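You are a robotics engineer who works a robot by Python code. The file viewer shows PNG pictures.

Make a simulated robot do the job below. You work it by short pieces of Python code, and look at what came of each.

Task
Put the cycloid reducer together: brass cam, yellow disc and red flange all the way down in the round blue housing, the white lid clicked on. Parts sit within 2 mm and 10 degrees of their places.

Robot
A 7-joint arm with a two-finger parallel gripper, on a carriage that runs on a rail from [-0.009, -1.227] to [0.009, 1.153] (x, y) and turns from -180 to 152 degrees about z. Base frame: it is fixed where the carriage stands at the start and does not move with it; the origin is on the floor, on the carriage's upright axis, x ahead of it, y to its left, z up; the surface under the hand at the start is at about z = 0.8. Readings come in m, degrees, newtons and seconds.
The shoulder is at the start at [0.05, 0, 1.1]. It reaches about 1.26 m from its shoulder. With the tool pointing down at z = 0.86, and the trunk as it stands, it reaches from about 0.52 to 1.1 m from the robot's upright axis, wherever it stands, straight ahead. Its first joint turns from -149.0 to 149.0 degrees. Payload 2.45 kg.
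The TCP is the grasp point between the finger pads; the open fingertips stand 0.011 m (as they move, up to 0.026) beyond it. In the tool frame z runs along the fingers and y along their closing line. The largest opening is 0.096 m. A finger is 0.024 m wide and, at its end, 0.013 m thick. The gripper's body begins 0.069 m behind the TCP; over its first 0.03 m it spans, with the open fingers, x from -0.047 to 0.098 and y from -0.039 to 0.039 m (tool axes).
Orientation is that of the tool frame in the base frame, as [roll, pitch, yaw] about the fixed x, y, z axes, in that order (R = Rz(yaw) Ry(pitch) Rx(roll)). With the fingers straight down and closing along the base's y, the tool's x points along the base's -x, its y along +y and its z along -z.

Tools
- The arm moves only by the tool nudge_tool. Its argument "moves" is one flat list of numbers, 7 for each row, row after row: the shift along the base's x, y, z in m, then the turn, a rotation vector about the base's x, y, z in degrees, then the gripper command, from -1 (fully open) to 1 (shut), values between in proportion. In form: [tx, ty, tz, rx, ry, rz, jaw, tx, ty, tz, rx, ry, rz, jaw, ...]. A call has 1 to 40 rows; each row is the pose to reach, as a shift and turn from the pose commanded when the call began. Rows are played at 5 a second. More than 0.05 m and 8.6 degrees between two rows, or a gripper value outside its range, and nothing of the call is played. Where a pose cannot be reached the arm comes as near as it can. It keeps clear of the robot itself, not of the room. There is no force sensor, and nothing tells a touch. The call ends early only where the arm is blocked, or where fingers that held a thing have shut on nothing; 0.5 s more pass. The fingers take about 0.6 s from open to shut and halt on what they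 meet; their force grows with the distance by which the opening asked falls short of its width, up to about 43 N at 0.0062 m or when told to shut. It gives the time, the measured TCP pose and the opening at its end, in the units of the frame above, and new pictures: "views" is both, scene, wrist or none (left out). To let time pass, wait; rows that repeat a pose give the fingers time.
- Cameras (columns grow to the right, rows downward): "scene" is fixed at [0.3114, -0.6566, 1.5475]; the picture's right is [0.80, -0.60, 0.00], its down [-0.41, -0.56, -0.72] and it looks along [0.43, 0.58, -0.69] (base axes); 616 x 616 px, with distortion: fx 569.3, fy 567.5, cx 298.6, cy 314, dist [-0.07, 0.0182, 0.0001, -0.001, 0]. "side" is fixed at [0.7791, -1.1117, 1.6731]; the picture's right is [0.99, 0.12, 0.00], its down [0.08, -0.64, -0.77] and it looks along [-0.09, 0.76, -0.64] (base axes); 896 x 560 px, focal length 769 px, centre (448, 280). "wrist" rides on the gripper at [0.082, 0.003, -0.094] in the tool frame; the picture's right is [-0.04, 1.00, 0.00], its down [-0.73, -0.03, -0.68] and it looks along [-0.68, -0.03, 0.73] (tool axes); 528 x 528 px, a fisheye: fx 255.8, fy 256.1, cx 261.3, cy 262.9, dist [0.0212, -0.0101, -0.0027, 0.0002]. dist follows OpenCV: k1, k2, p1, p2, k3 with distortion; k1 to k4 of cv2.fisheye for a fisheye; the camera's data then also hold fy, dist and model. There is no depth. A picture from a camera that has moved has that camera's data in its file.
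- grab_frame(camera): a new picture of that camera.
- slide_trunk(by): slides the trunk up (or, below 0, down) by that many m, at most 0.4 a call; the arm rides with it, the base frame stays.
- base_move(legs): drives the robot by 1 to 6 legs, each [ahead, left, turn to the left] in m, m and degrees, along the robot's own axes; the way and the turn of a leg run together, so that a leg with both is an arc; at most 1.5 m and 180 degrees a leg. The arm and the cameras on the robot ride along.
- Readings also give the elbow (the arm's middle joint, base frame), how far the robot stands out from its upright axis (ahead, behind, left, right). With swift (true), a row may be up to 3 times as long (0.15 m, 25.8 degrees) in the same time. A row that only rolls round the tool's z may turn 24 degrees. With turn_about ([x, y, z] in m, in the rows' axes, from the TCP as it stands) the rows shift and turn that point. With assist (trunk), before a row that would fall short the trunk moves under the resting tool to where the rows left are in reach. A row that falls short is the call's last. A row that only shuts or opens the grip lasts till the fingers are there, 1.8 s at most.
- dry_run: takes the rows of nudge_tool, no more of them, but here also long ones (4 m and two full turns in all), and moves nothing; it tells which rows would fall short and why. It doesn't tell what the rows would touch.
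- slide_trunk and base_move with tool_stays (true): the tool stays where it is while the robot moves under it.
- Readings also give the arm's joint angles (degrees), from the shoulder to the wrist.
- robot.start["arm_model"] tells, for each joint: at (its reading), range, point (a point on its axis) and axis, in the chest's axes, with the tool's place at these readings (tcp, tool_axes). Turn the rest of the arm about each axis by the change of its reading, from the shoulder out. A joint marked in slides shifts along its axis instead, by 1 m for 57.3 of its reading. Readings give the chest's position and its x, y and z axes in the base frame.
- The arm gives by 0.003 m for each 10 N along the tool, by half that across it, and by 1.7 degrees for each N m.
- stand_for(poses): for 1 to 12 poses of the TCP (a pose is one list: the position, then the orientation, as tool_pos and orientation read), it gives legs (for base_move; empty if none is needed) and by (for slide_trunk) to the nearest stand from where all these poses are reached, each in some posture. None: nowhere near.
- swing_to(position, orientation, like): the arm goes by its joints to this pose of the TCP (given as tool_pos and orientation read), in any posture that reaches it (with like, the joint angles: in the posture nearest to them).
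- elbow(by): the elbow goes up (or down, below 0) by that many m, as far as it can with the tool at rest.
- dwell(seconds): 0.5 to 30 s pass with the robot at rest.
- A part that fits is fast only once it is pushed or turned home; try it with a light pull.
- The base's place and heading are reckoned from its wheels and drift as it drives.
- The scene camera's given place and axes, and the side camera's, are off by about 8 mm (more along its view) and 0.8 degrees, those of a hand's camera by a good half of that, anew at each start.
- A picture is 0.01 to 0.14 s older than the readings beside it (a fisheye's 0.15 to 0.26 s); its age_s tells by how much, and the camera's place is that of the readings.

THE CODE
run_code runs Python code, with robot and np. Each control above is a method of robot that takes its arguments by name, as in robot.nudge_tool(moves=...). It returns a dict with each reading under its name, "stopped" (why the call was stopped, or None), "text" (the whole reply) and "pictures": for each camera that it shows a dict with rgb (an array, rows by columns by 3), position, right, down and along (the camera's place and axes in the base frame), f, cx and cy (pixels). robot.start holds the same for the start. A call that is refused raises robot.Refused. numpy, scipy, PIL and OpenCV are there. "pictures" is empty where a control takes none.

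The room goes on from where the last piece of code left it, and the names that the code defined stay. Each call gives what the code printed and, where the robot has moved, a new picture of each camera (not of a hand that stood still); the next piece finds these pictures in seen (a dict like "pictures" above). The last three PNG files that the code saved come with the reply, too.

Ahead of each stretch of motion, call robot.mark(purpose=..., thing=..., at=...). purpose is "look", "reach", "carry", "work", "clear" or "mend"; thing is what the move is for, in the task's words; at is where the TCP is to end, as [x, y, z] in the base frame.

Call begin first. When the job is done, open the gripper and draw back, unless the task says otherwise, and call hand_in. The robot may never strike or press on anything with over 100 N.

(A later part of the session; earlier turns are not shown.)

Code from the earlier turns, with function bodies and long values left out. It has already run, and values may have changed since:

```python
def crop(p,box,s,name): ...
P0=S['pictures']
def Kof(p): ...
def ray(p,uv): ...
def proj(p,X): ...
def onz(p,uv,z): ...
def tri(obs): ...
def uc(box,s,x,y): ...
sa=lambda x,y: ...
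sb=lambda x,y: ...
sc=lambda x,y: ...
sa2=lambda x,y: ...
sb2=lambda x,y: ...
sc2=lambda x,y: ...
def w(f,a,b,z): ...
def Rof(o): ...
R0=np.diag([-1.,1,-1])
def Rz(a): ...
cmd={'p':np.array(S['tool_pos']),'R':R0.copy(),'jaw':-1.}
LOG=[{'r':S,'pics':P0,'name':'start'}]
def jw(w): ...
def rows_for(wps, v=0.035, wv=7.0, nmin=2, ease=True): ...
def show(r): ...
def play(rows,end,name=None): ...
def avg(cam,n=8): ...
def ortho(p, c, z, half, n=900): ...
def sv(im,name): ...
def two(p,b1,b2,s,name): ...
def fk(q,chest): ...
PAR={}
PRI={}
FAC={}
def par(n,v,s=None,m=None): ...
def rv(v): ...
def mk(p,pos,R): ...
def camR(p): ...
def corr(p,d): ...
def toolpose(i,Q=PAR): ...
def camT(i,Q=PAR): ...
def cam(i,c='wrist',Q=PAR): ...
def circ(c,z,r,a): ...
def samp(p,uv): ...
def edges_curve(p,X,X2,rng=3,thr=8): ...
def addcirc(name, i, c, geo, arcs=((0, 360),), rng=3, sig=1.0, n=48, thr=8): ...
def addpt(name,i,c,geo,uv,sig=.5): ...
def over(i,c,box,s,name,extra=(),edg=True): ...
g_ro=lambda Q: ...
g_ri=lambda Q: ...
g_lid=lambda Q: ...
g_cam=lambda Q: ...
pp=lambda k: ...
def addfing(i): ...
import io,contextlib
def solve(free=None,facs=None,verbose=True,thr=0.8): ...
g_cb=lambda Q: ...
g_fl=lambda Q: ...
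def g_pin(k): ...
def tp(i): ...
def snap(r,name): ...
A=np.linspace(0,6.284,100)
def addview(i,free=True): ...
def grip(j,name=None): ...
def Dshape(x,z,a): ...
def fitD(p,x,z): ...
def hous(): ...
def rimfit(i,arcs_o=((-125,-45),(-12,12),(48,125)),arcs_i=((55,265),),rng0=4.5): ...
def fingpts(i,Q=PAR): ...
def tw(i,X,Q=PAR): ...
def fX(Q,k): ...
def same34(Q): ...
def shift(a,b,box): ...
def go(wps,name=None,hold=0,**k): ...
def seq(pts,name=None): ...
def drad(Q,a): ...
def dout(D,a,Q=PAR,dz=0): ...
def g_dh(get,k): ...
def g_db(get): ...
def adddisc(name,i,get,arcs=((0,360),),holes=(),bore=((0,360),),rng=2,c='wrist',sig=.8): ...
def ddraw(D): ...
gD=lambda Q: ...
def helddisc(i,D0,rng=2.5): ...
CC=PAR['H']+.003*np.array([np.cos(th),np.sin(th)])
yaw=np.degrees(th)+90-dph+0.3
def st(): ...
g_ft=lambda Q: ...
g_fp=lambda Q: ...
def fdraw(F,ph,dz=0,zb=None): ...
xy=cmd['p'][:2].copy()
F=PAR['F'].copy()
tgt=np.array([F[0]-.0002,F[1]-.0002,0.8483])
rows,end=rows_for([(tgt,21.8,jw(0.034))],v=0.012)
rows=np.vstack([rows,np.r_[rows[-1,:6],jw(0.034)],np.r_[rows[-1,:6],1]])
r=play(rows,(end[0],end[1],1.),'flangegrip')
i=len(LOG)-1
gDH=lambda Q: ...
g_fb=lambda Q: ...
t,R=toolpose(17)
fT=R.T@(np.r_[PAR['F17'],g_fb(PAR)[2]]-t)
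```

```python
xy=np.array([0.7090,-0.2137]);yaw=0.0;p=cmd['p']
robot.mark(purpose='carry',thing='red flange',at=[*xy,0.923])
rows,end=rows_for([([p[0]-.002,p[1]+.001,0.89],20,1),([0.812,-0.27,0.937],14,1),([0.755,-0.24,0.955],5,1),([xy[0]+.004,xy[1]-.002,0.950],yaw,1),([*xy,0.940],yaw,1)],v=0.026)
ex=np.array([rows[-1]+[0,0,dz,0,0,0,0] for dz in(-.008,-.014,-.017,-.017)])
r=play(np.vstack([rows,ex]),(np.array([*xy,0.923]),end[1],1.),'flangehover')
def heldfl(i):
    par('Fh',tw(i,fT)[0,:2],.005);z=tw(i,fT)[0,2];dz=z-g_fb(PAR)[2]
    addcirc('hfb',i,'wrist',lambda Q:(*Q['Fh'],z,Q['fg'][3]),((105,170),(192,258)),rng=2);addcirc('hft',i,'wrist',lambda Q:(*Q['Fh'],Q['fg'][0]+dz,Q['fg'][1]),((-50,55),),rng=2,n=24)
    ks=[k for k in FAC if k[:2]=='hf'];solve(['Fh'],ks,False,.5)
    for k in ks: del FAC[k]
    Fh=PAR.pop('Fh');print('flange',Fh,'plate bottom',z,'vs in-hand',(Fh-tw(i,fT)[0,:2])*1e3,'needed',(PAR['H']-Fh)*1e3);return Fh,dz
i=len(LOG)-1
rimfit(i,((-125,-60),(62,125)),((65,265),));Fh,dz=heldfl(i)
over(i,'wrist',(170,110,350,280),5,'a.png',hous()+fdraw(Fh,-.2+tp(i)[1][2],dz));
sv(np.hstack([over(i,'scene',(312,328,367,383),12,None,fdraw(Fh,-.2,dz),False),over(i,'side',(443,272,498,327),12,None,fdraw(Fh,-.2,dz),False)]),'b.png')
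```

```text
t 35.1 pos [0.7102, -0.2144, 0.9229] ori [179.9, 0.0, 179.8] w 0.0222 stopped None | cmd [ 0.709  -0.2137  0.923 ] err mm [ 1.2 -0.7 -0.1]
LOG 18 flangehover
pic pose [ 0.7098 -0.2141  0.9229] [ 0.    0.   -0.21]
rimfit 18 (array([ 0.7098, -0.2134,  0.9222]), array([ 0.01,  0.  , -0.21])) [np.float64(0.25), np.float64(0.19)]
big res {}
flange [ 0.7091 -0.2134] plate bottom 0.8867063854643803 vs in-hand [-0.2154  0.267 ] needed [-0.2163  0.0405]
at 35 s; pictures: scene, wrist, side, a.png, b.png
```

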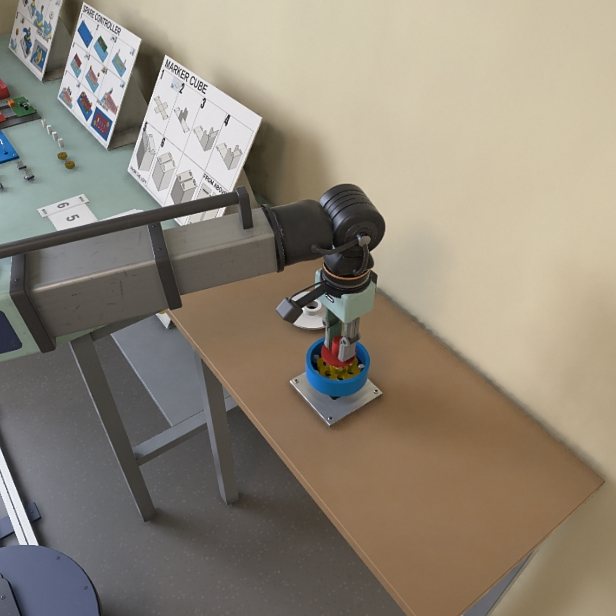

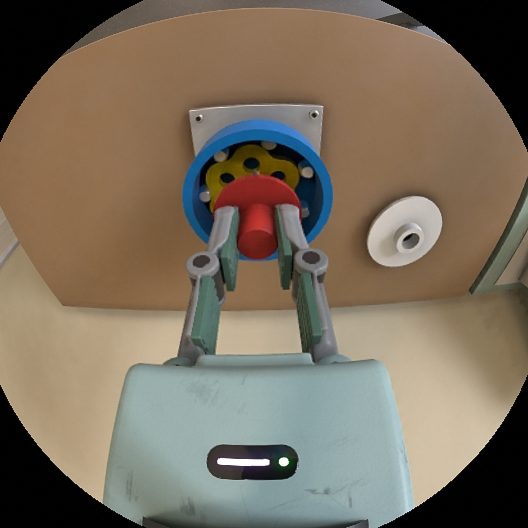

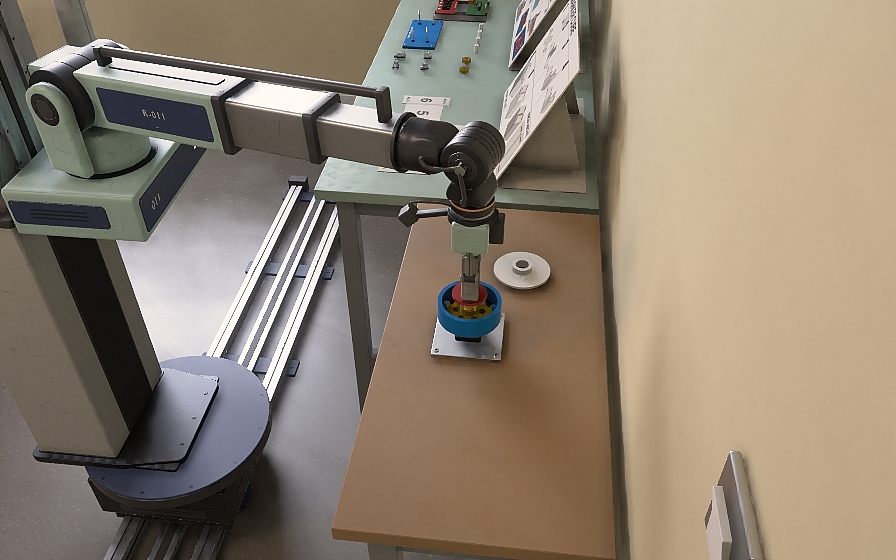

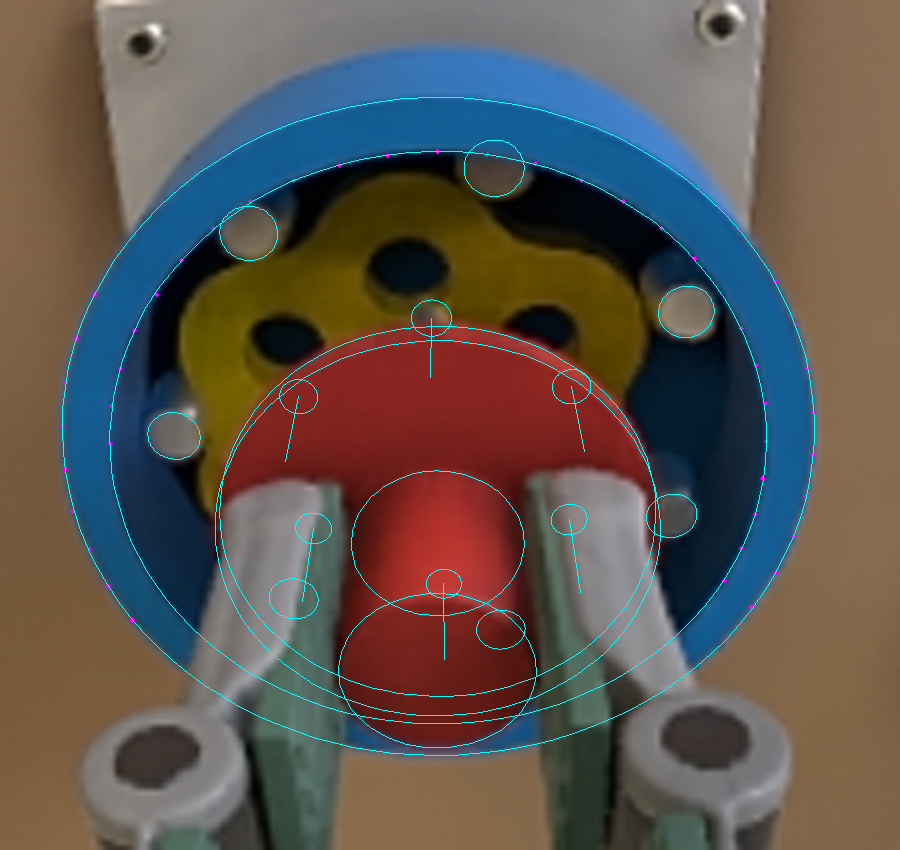

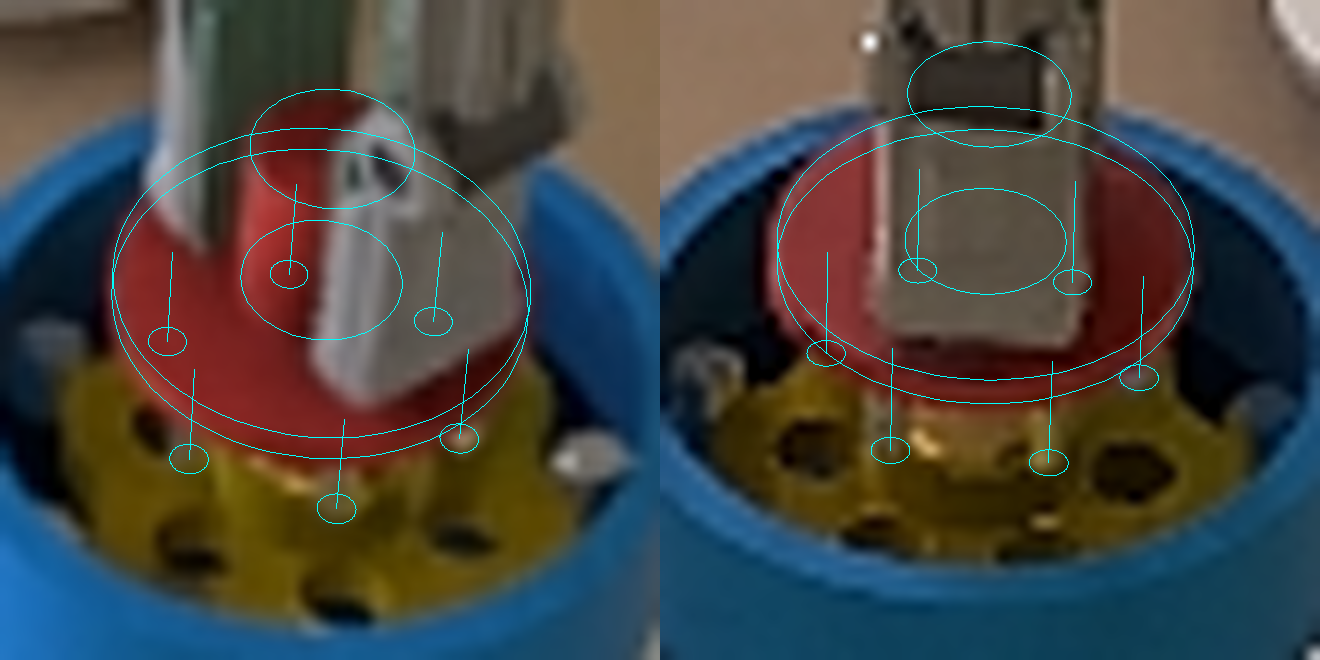

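```python
xy=cmd['p'][:2].copy()
robot.mark(purpose='carry',thing='red flange',at=[*xy,0.8995])
r=go([([*xy,0.910],yaw,1)],'fl1',v=0.004);i,e=st()
if e<0.0025:
    r=go([([*xy,0.8995],yaw,1)],'fl2',v=0.003);i,e=st()
Fh,dz=heldfl(i);print('hub top',PAR['DH'][2]+PAR['dg'][7])
over(i,'wrist',(160,120,360,300),5,'a.png',hous()[:2]+fdraw(Fh,-.2+tp(i)[1][2],dz));
```

```text
t 36.3 pos [0.7099, -0.2129, 0.9101] ori [179.9, 0.0, 179.8] w 0.0222 stopped None | cmd [ 0.709  -0.2137  0.91  ] err mm [0.9 0.8 0.1]
LOG 19 fl1
pic pose [ 0.7091 -0.2138  0.9102] [ 0.14  0.04 -0.29]
rimfit 19 (array([ 0.7099, -0.2135,  0.9106]), array([ 0.15,  0.03, -0.29])) [np.float64(0.25), np.float64(0.23)]
t 37.4 pos [0.7088, -0.2122, 0.9028] ori [-180.0, 0.1, 179.8] w 0.0222 stopped None | cmd [ 0.709  -0.2137  0.8995] err mm [-0.2  1.5  3.3]
LOG 20 fl2
pic pose [ 0.709  -0.2133  0.9013] [-0.01 -0.06 -0.14]
rimfit 20 (array([ 0.7098, -0.2136,  0.9027]), array([-0.  , -0.06, -0.14])) [np.float64(0.25), np.float64(0.2)]
big res {}
flange [ 0.7092 -0.2136] plate bottom 0.8672937888003311 vs in-hand [-0.0686  0.2225] needed [-0.3217  0.2805]
hub top 0.8669532701668797
at 37 s; pictures: scene, wrist, side, a.png
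```

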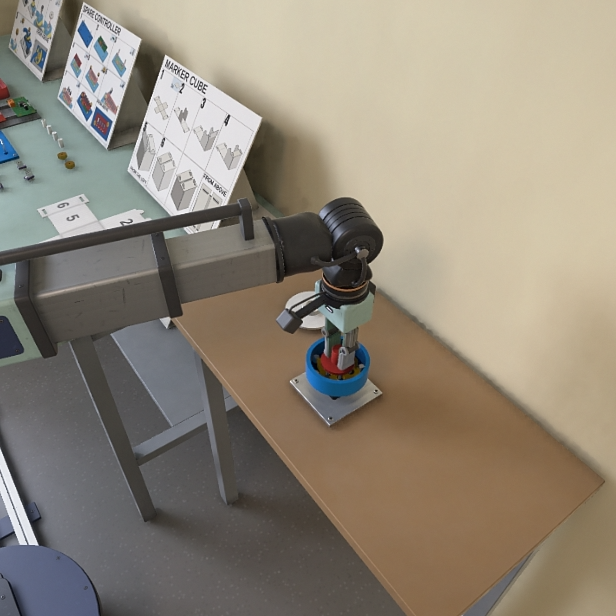

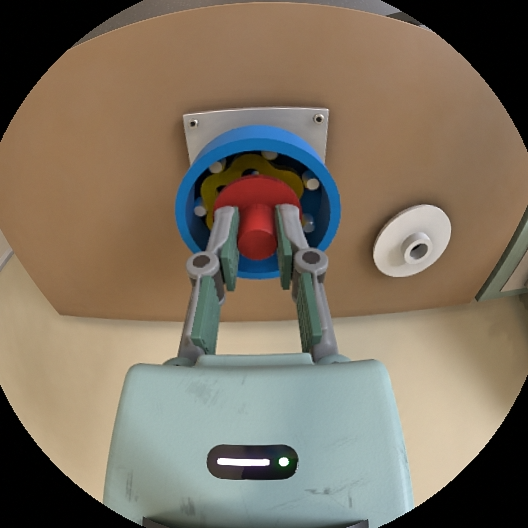

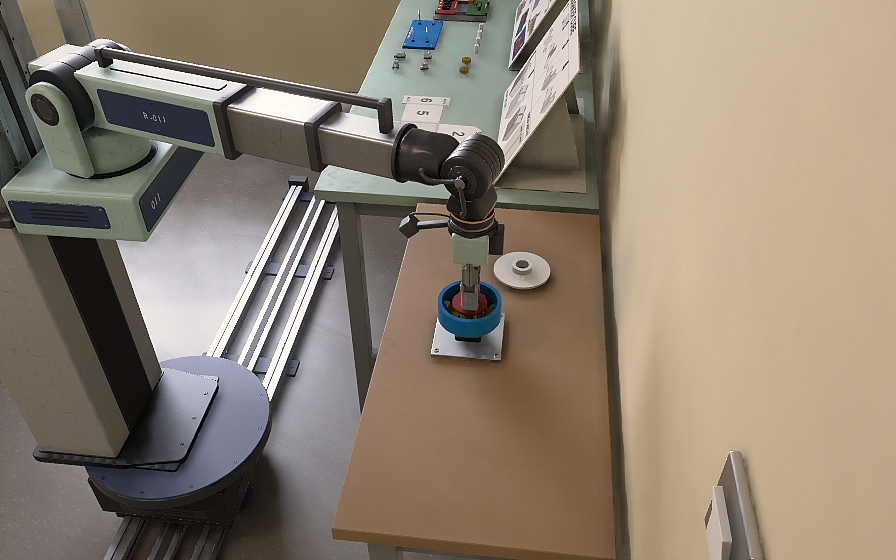

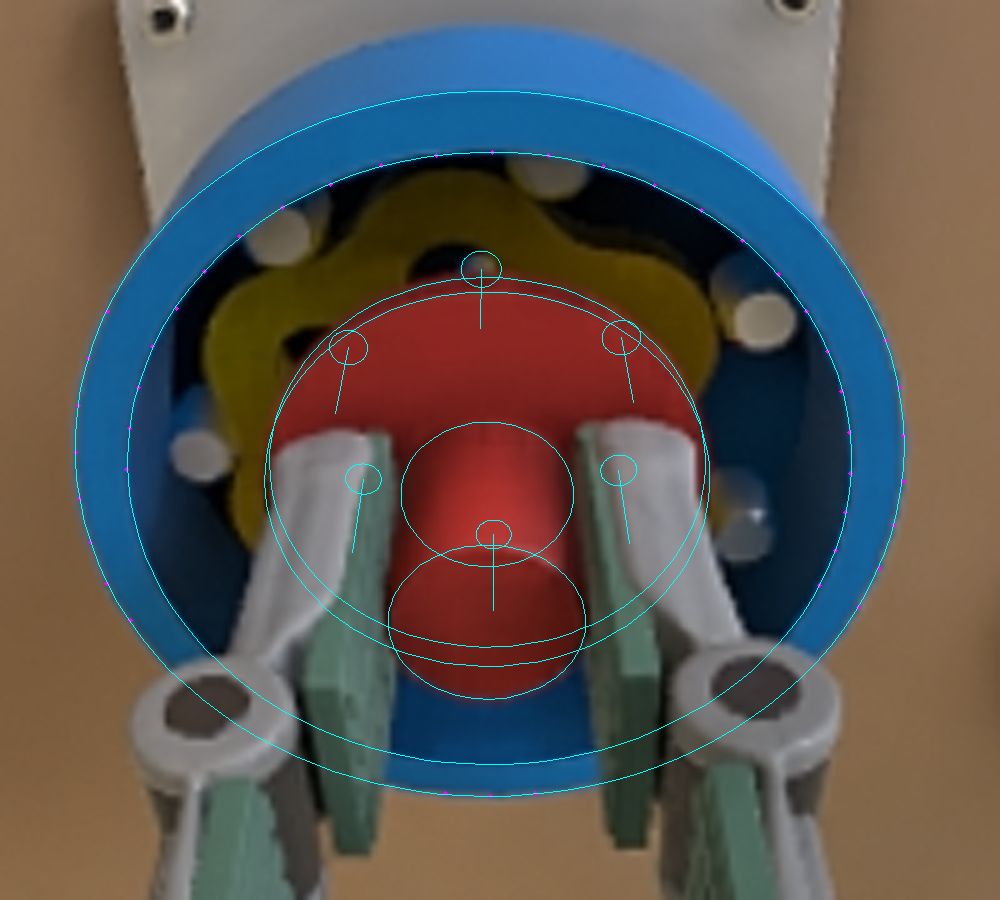

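```python
for i in(18,19,20): PRI['v%d'%i]=(np.r_[PRI['v%d'%i][0][:2],PAR['v%d'%i][2],0,0,0],np.array([.0007,.0007,.002]+[.002]*3))
par('lh',[PAR['p_lid'][2],.0115],.01);g_lb=lambda Q:(*Q['lid'][:2],*Q['lh'])
for i in(0,1,7,20): addcirc('lb',i,'wrist',g_lb,rng=1.5,n=24)
solve(['lh'],[k for k in FAC if k[:3]=='lb_']);print(PAR['lid'],PAR['p_lid'])
over(20,'wrist',(365,195,460,285),9,'c.png',[circ(PAR['lid'],*PAR['lid'][2:],A),circ(PAR['lid'],PAR['lh'][0],.0175,A)]);
print(shift(P0['side'],LOG[20]['pics']['side'],(505,245,558,295)))
xy=cmd['p'][:2].copy();Ld=PAR['lid'].copy()
robot.mark(purpose='clear',thing='red flange',at=[*xy,0.9023])
r=seq([([*xy,0.9023],yaw,jw(0.036))])
if r['grip_width']>0.03:
    robot.mark(purpose='reach',thing='white lid',at=[Ld[0],Ld[1]-.0005,0.86])
    r=go([([*xy,0.936],yaw,jw(0.038)),([0.72,-0.19,0.946],0,jw(0.042)),([0.775,-0.075,0.912],0,jw(0.052)),([Ld[0],Ld[1]-.0005,0.878],0,jw(0.052)),([Ld[0],Ld[1]-.0005,0.86],0,jw(0.052))],'overlid',v=0.027)
    i=len(LOG)-1
    over(i,'wrist',(160,105,360,285),5,'a.png',[circ(Ld,*Ld[2:],A),circ(Ld,*PAR['lh'],A)]);
    crop(LOG[i]['pics']['side'],(425,265,515,355),10,'b.png')
```

```text
lh [818.28  11.43] +- [0.24 0.16]
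big res {}
[ 0.7874 -0.0439  0.8074  0.0501] [ 0.7875 -0.044   0.8193]
[0.09 0.03]
t 38.2 pos [0.7089, -0.2122, 0.9027] ori [179.9, 0.1, 179.8] w 0.036 stopped None | cmd [ 0.709  -0.2137  0.9023] err mm [-0.1  1.5  0.4]
t 41.2 pos [0.7868, -0.0421, 0.8607] ori [-179.8, 0.0, 180.0] w 0.0519 stopped None | cmd [ 0.7874 -0.0444  0.86  ] err mm [-0.6  2.3  0.7]
LOG 21 overlid
pic pose [ 0.7872 -0.0438  0.8606] [-0.2   0.05 -0.17]
at 41 s; pictures: scene, wrist, side, c.png, a.png, b.png
```

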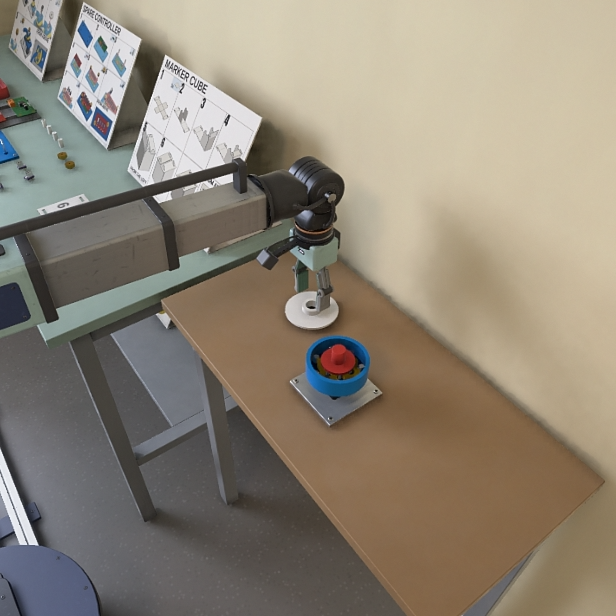

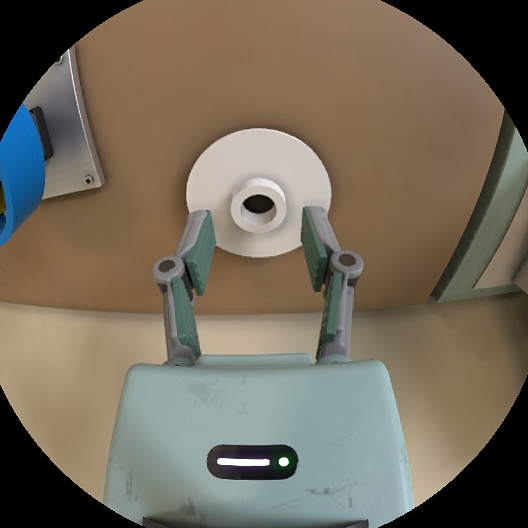

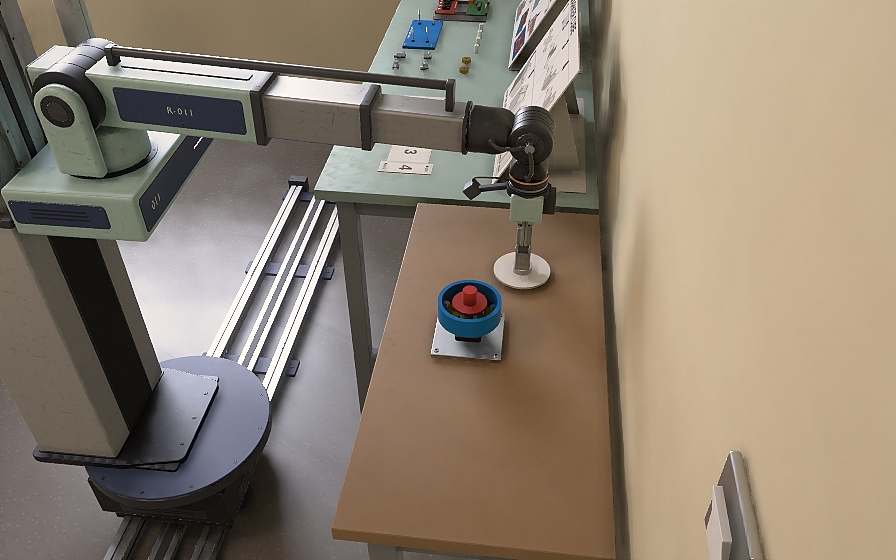

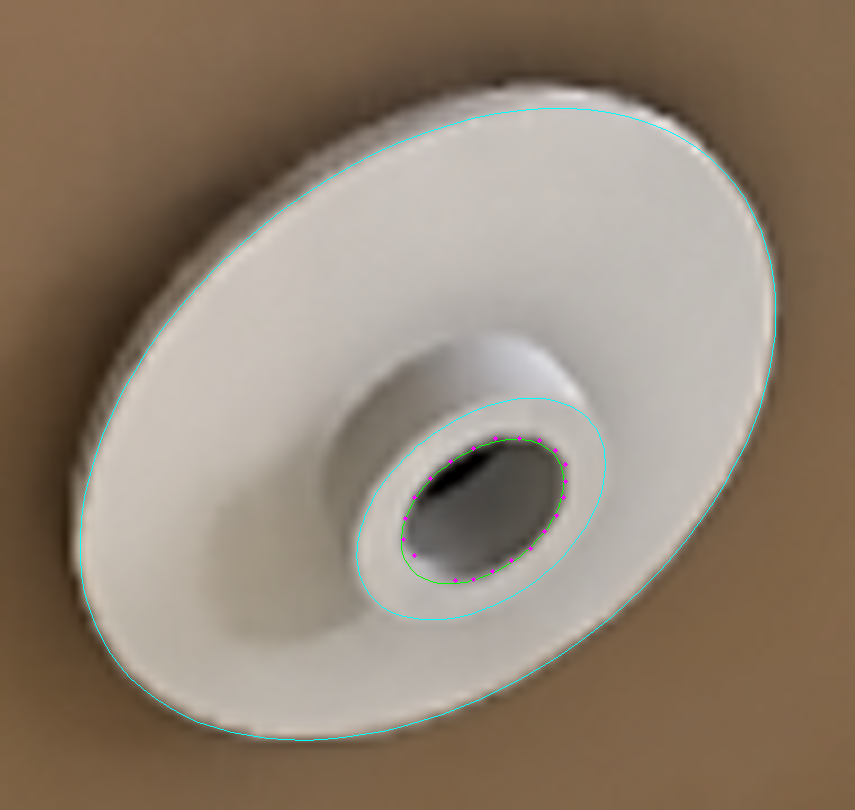

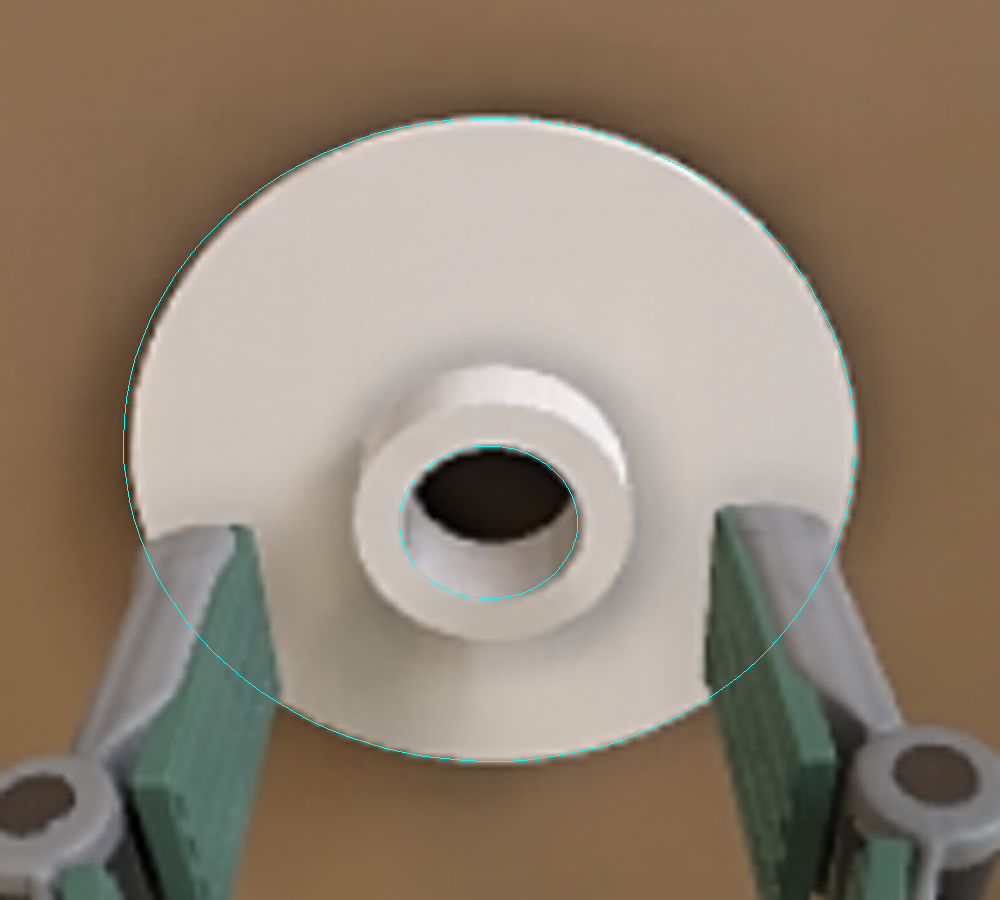

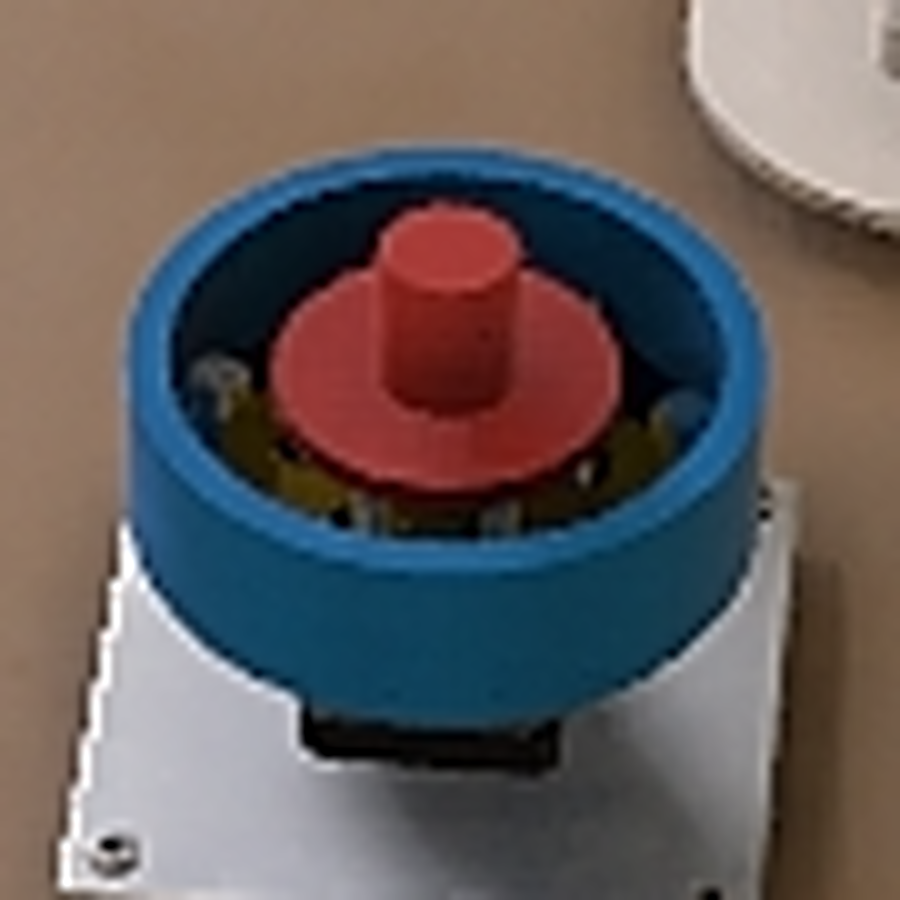

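```python
tgt=np.array([Ld[0]+.0002,Ld[1]-.0003,0.8338])
robot.mark(purpose='reach',thing='white lid',at=list(tgt))
rows,end=rows_for([(tgt,0,jw(0.046))],v=0.012)
rows=np.vstack([rows,np.r_[rows[-1,:6],jw(0.046)],np.r_[rows[-1,:6],1]])
r=play(rows,(end[0],end[1],1.),'lidgrip')
i=len(LOG)-1
PRI['v21']=(PRI['v21'][0],np.array([.001]*3+[.0025]*3))
addcirc('lid',21,'wrist',g_lid,((-35,35),(85,115),(-115,-85)),rng=2.5);addcirc('lb',21,'wrist',g_lb,((110,250),),rng=2,n=24)
par('L22',Ld[:2],.001);g_l22=lambda Q:(*Q['L22'],*Q['lid'][2:]);g_lb22=lambda Q:(*Q['L22'],*Q['lh'])
addcirc('l22',22,'wrist',g_l22,((-22,23),(90,270)),rng=3);addcirc('lb22',22,'wrist',g_lb22,((110,250),),rng=2.5,n=24)
over(i,'wrist',(160,125,360,305),5,'a.png');crop(cam(22),(0,70,120,290),4,'b.png')
```

```text
t 43.0 pos [0.7876, -0.0433, 0.8354] ori [-179.9, 0.0, 179.9] w 0.0354 stopped None | cmd [ 0.7876 -0.0442  0.8338] err mm [0.  0.9 1.6]
LOG 22 lidgrip
pic pose [ 0.7874 -0.0439  0.8348] [-0.13  0.04 -0.12]
at 43 s; pictures: scene, wrist, side, a.png, b.png
```

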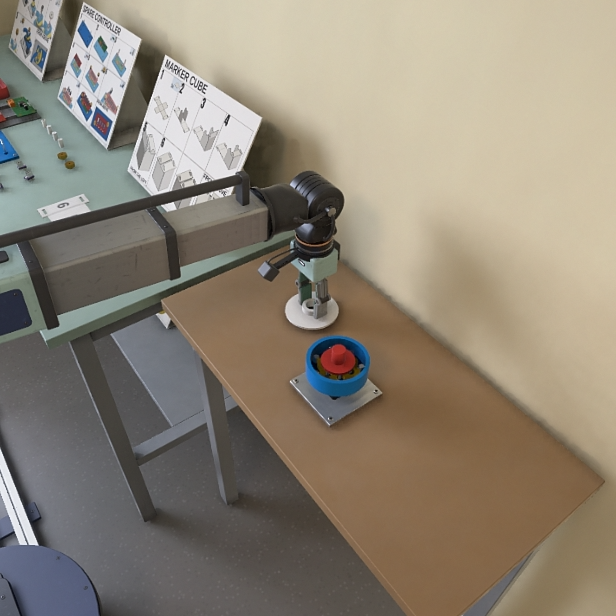

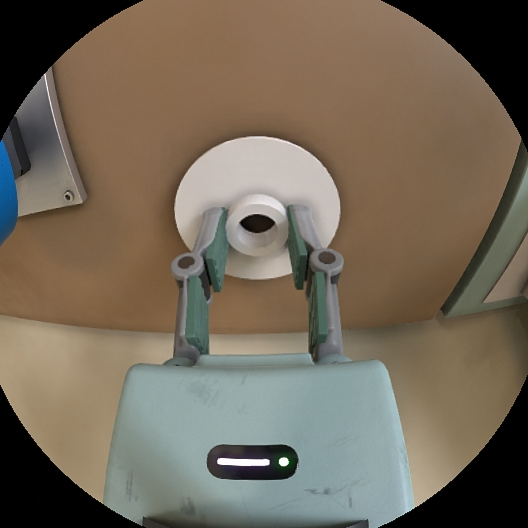

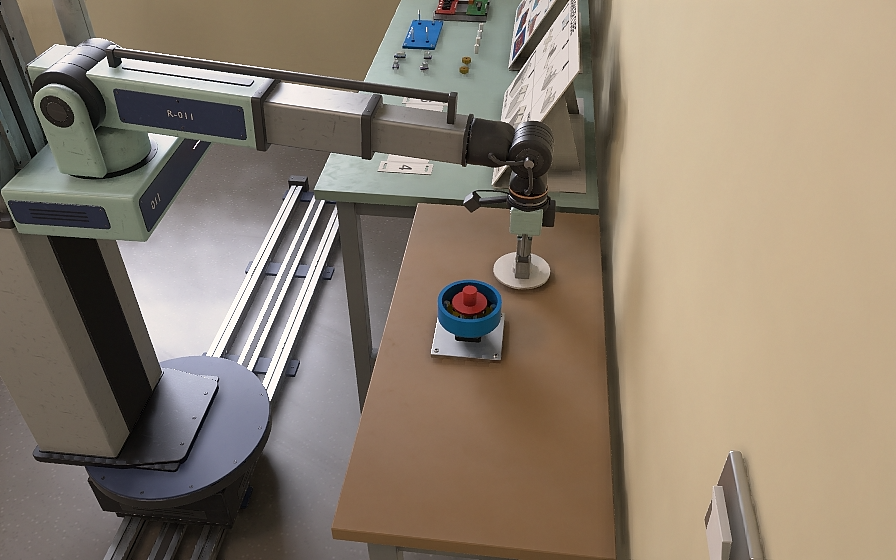

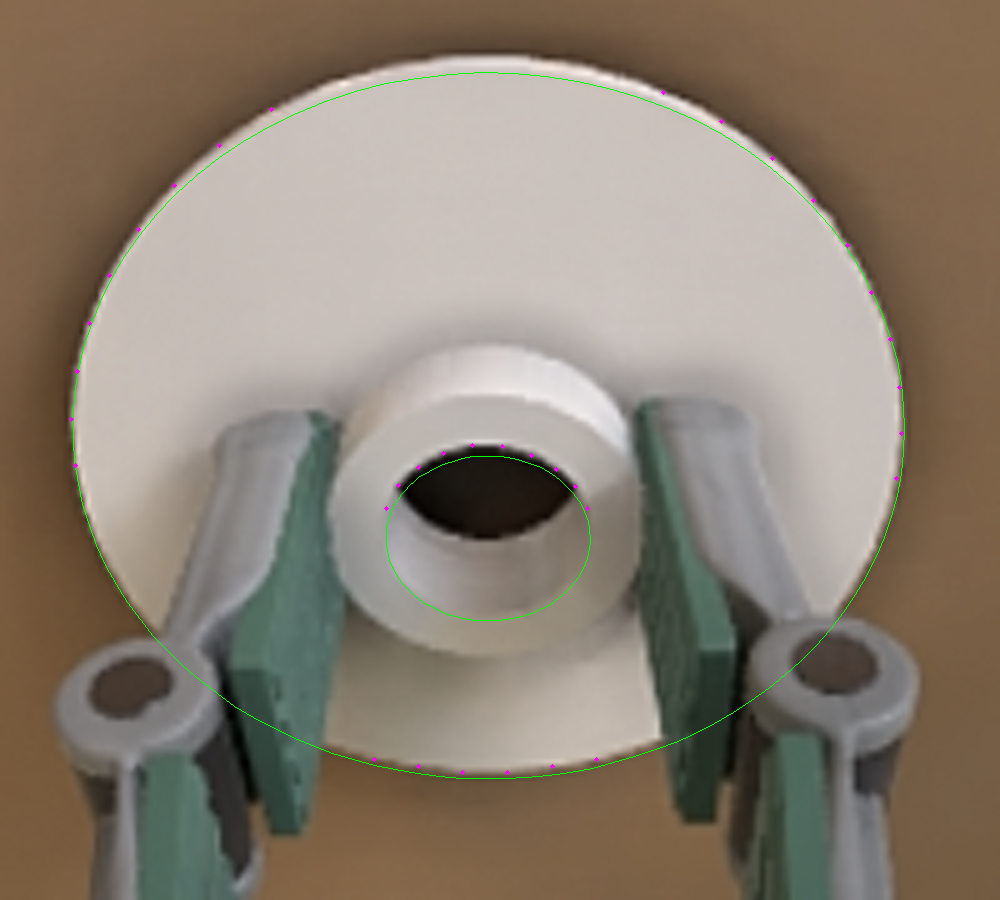

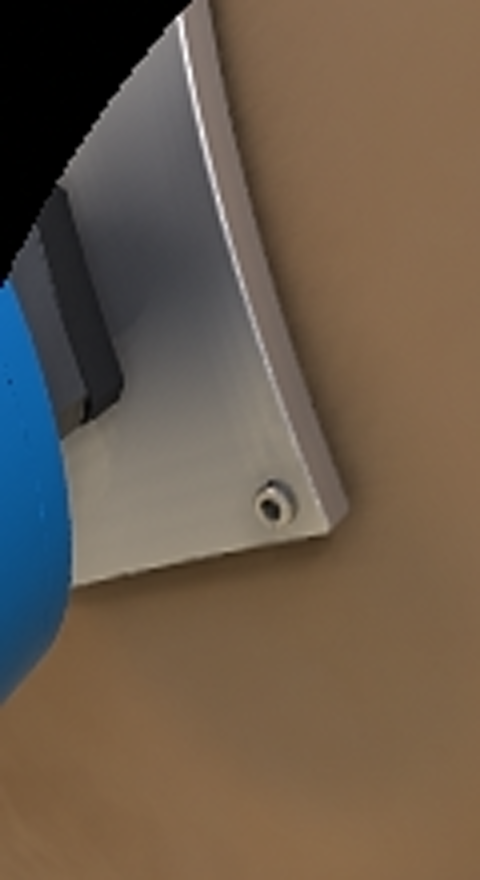

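```python
for k in('l22_wrist22','lb22_wrist22'): FAC.pop(k)
PAR.pop('L22');PRI.pop('L22')
def blob(p,uv):
    uv=np.array(uv,float)
    for it in range(4):
        g=np.mgrid[-3.2:3.21:.2,-3.2:3.21:.2].transpose(1,2,0);m=np.linalg.norm(g,axis=2)<3.2
        v=samp(p,uv+g).mean(2);lo=v[m].min();w=np.clip(lo+45-v,0,None)*m
        uv=uv+(g*w[...,None]).sum((0,1))/w.sum()
    return uv
for k,uv in(('s1',uc((140,120),4,190,27)),('s2',uc((140,120),4,767,14))):
    par('p_'+k,onz(cam(8),uv,.8075)[0],.01)
    for i in(7,8,12,14,15,18,19,20,9,11):
        u=blob(cam(i),proj(cam(i),PAR['p_'+k])[0]);addpt('p_'+k,i,'wrist',pp(k),u,.4)
par('lth',[.004],.002)
for i in(1,7,20,17): addcirc('lidb',i,'wrist',lambda Q:(*Q['lid'][:2],Q['lid'][2]-Q['lth'][0],Q['lid'][3]),((185,215),),rng=1.5)
par('hb',[.843],.01);g_hb=lambda Q:(*Q['H'],Q['hb'][0],Q['rim'][1])
for i in(7,8,12,15,18,20): addcirc('hb',i,'wrist',g_hb,((150,215),),rng=3)
solve(verbose=['wrist','H','rim','lid','lh','lth','hb','p_s1','p_s2'])
def heldlid(i,X0):
    par('Lh',X0,.005);th=PAR['lth'][0];r=PAR['lid'][3];hh=PAR['lh'][0]-PAR['lid'][2]
    for rng in(3,1.5):
        addcirc('hl1',i,'wrist',lambda Q:(*Q['Lh'],r),((-22,23),(82,106),(255,279)),rng=rng)
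        addcirc('hl2',i,'wrist',lambda Q:(*Q['Lh'][:2],Q['Lh'][2]-th,r),((142,220),),rng=rng)
        addcirc('hl3',i,'wrist',lambda Q:(*Q['Lh'][:2],Q['Lh'][2]+hh,PAR['lh'][1]),((135,230),),rng=rng,n=24)
        ks=[k for k in FAC if k[:2]=='hl']
        with contextlib.redirect_stdout(io.StringIO()): solve(['Lh'],ks,False,.5)
    print([np.sqrt(np.mean(FAC[k](PAR)**2)).round(2) for k in ks])
    for k in ks: del FAC[k]
    X=PAR.pop('Lh');t,R=toolpose(i);print('lid',X,'in tool',R.T@(X-t)*1e3,'needed',(PAR['H']-X[:2])*1e3,'top-rim',(X[2]-PAR['rim'][0])*1e3);return X,R.T@(X-t)
X,lT=heldlid(22,PAR['lid'][:3])
xy=PAR['H']-(R0@lT)[:2]+[-.0003,-.0004];p=cmd['p'];print(xy)
robot.mark(purpose='carry',thing='white lid',at=[*xy,0.934])
rows,end=rows_for([([p[0]-.001,p[1]-.002,0.88],0,1),([0.772,-0.075,0.932],0,1),([0.735,-0.155,0.958],0,1),([xy[0]+.002,xy[1]+.004,0.955],0,1),([*xy,0.947],0,1)],v=0.026)
ex=np.array([rows[-1]+[0,0,dz,0,0,0,0] for dz in(-.006,-.011,-.013,-.013)])
r=play(np.vstack([rows,ex]),(np.array([*xy,0.934]),end[1],1.),'lidhover')
def basefit(i):
    for rng in(4,2):
        ks=[]
        for k in('s1','s2'):
            addpt('p_'+k,i,'wrist',pp(k),blob(cam(i),proj(cam(i),PAR['p_'+k])[0]),.3);ks.append('p_%s_wrist%d'%(k,i))
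        addcirc('hb',i,'wrist',g_hb,((150,215),),rng=rng,sig=.5);ks.append('hb_wrist%d'%i)
        PRI['v%d'%i]=(PRI['v%d'%i][0],np.array([.001,.001,.01]+[.002]*3))
        with contextlib.redirect_stdout(io.StringIO()): solve(['v%d'%i],ks,False)
    print('basefit',tp(i),[np.sqrt(np.mean(FAC[k](PAR)**2)).round(2) for k in ks])
i=len(LOG)-1;basefit(i);X,lT2=heldlid(i,tw(i,lT)[0])
def ldraw(X): return [circ(X,X[2],PAR['lid'][3],A),circ(X,X[2]+PAR['lh'][0]-PAR['lid'][2],PAR['lh'][1],A)]
over(i,'wrist',(160,90,360,290),5,'a.png',hous()[:2]+ldraw(X));
sv(np.hstack([over(i,'scene',(297,315,382,400),8,None,ldraw(X),False),over(i,'side',(428,260,513,345),8,None,ldraw(X),False)]),'b.png')
```

```text
few lidb 17 wrist
wrist [  0.89   1.96  -5.61   1.73 -11.71  -4.01] +- [0.18 0.5  0.76 1.35 1.3  0.92]
H [ 708.73 -213.36] +- [0.39 0.18]
rim [874.98  49.84  43.36] +- [0.83 0.09 0.07]
lid [787.2  -43.65 807.31  50.  ] +- [0.53 0.39 0.94 0.19]
lh [818.19  11.41] +- [0.94 0.14]
p_s1 [ 661.34 -259.79  807.95] +- [0.44 0.29 0.99]
p_s2 [ 662.52 -165.9   807.28] +- [0.44 0.24 0.92]
lth [4.11] +- [0.74]
hb [843.39] +- [0.98]
big res {'p_c1_scene0': 0.89, 'p_c4_side0': 0.86, 'pin2_wrist1': 0.97, 'hole_scene4': 1.11, 'p_s1_wrist11': 1.12}
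[np.float64(0.2), np.float64(0.18), np.float64(0.25)]
lid [ 0.7869 -0.044   0.8065] in tool [ 0.5608 -0.04   28.2865] needed [ -78.1179 -169.3275] top-rim -68.48025972064475
[ 0.709  -0.2137]
t 46.6 pos [0.7092, -0.2148, 0.9351] ori [-179.9, -0.1, 179.9] w 0.0354 stopped None | cmd [ 0.709  -0.2137  0.934 ] err mm [ 0.2 -1.1  1.1]
LOG 23 lidhover
pic pose [ 0.7094 -0.2142  0.9343] [-0.11  0.06 -0.15]
basefit (array([ 0.7096, -0.2145,  0.9347]), array([-0.11,  0.05, -0.18])) [np.float64(0.15), np.float64(0.29), np.float64(0.22)]
[np.float64(0.19), np.float64(0.18), np.float64(0.21)]
lid [ 0.7089 -0.2146  0.9064] in tool [ 0.5979 -0.0353 28.2445] needed [-0.196   1.2606] top-rim 31.444789231578785
at 47 s; pictures: scene, wrist, side, a.png, b.png
```

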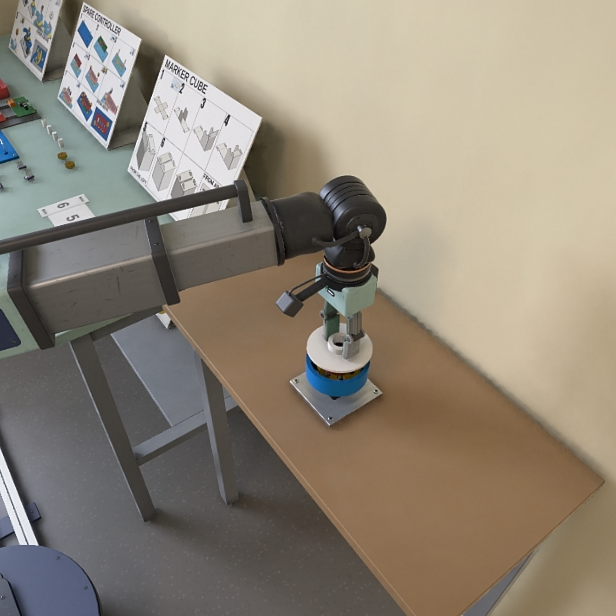

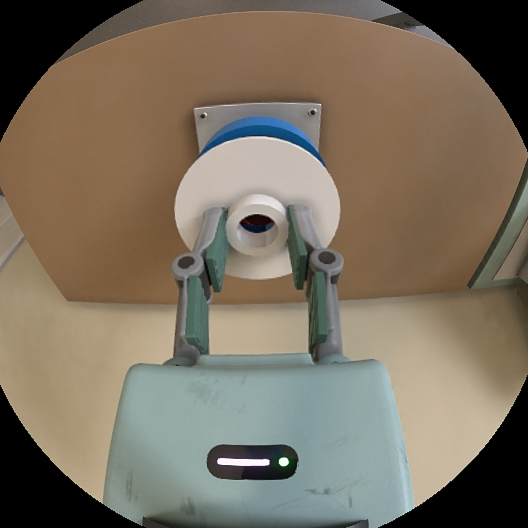

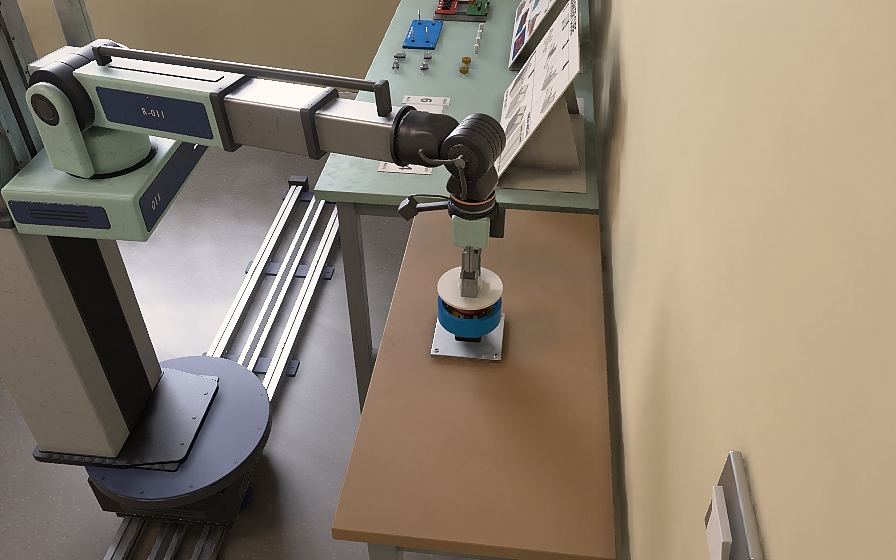

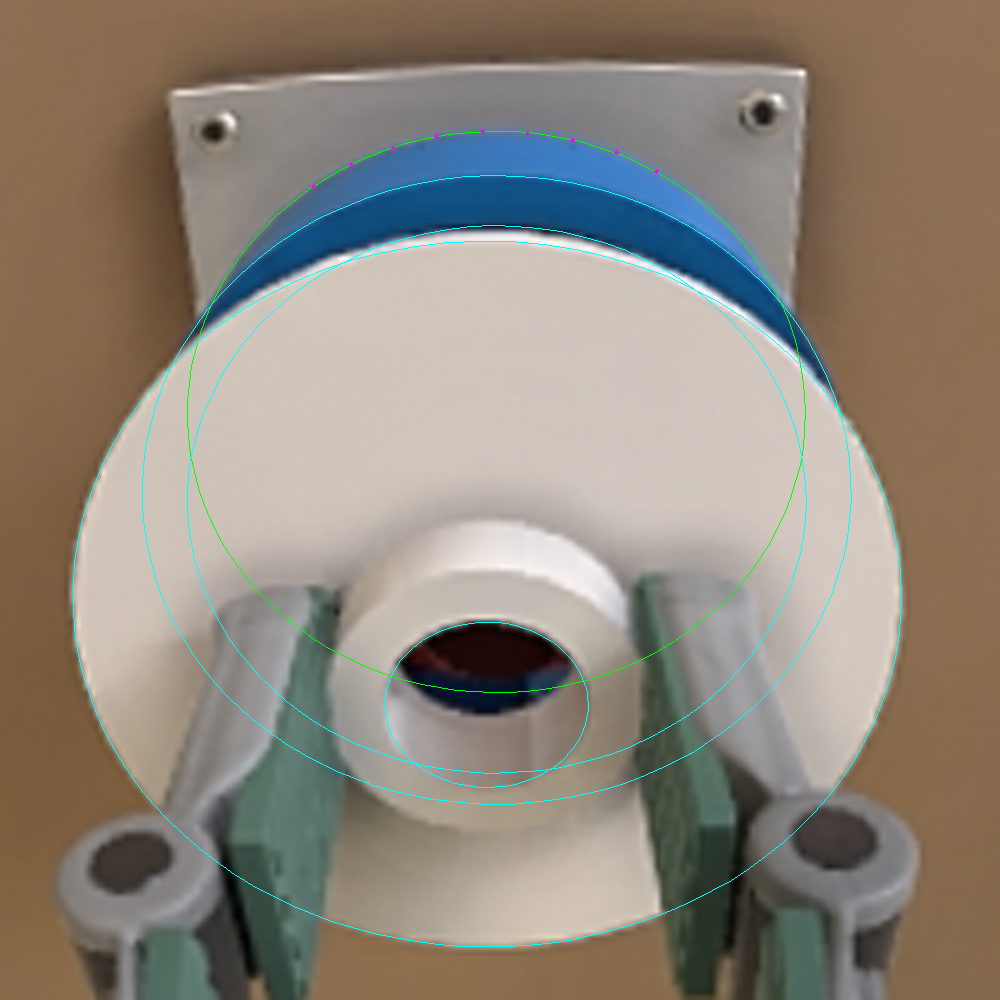

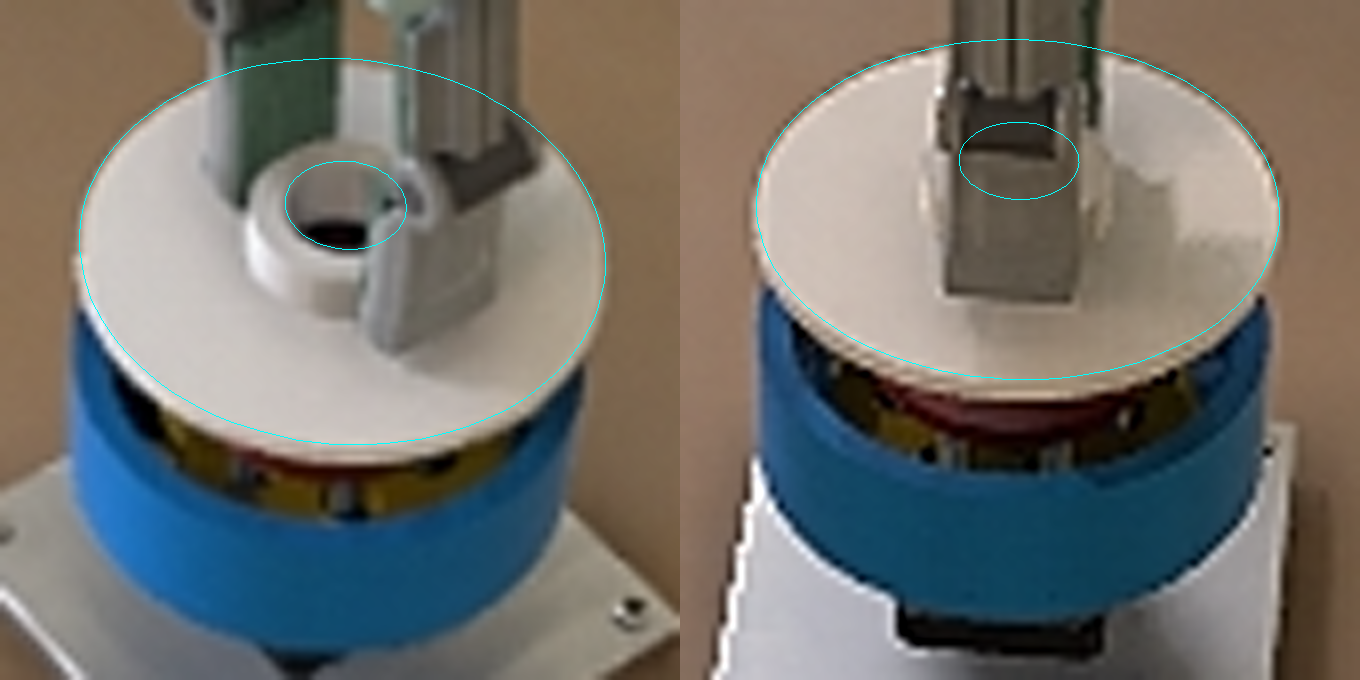

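```python
xy=cmd['p'][:2]+[-.0001,.0005]
robot.mark(purpose='carry',thing='white lid',at=[*xy,0.9075])
def stl():
    i=len(LOG)-1
    PAR['v%d'%i][2]=LOG[i]['r']['tool_pos'][2]-toolpose(i,{})[0][2]
    basefit(i);X,_=heldlid(i,tw(i,lT)[0]);return i,toolpose(i)[0][2]-cmd['p'][2],X
r=go([([*xy,0.932],0,1),([*xy,0.925],0,1)],'lid1',v=0.003);i,e,X=stl()
if e<0.0025:
    r=go([([*xy,0.9075],0,1)],'lid2',v=0.004);i,e,X=stl()
over(i,'wrist',(160,90,360,290),5,'a.png',hous()[:1]+ldraw(X));
sv(np.hstack([over(i,'scene',(297,320,382,405),8,None,(),False),over(i,'side',(428,265,513,350),8,None,(),False)]),'b.png')
```

```text
t 47.7 pos [0.7076, -0.2132, 0.9265] ori [-179.9, 0.0, 179.9] w 0.0354 stopped None | cmd [ 0.7089 -0.2132  0.925 ] err mm [-1.3  0.   1.5]
LOG 24 lid1
pic pose [ 0.7085 -0.2132  0.9257] [-0.13  0.05 -0.22]
basefit (array([ 0.709 , -0.2136,  0.9264]), array([-0.13,  0.03, -0.25])) [np.float64(0.27), np.float64(0.62), np.float64(0.23)]
[np.float64(0.2), np.float64(0.19), np.float64(0.27)]
lid [ 0.7084 -0.2137  0.8981] in tool [ 0.6023 -0.0412 28.2606] needed [0.3178 0.3805] top-rim 23.1432253981807
t 49.1 pos [0.7091, -0.2139, 0.913] ori [179.7, -0.3, 179.8] w 0.0354 stopped None | cmd [ 0.7089 -0.2132  0.9075] err mm [ 0.2 -0.7  5.5]
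LOG 25 lid2
pic pose [ 0.7087 -0.2136  0.9104] [ 0.3   0.26 -0.27]
basefit (array([ 0.7089, -0.2134,  0.9129]), array([ 0.3 ,  0.24, -0.28])) [np.float64(0.1), np.float64(0.3), np.float64(0.17)]
[np.float64(0.34), np.float64(0.17), np.float64(0.2)]
lid [ 0.7084 -0.2133  0.8843] in tool [ 0.4273 -0.0002 28.5728] needed [ 0.347  -0.0704] top-rim 9.318159655177682
at 49 s; pictures: scene, wrist, side, a.png, b.png
```

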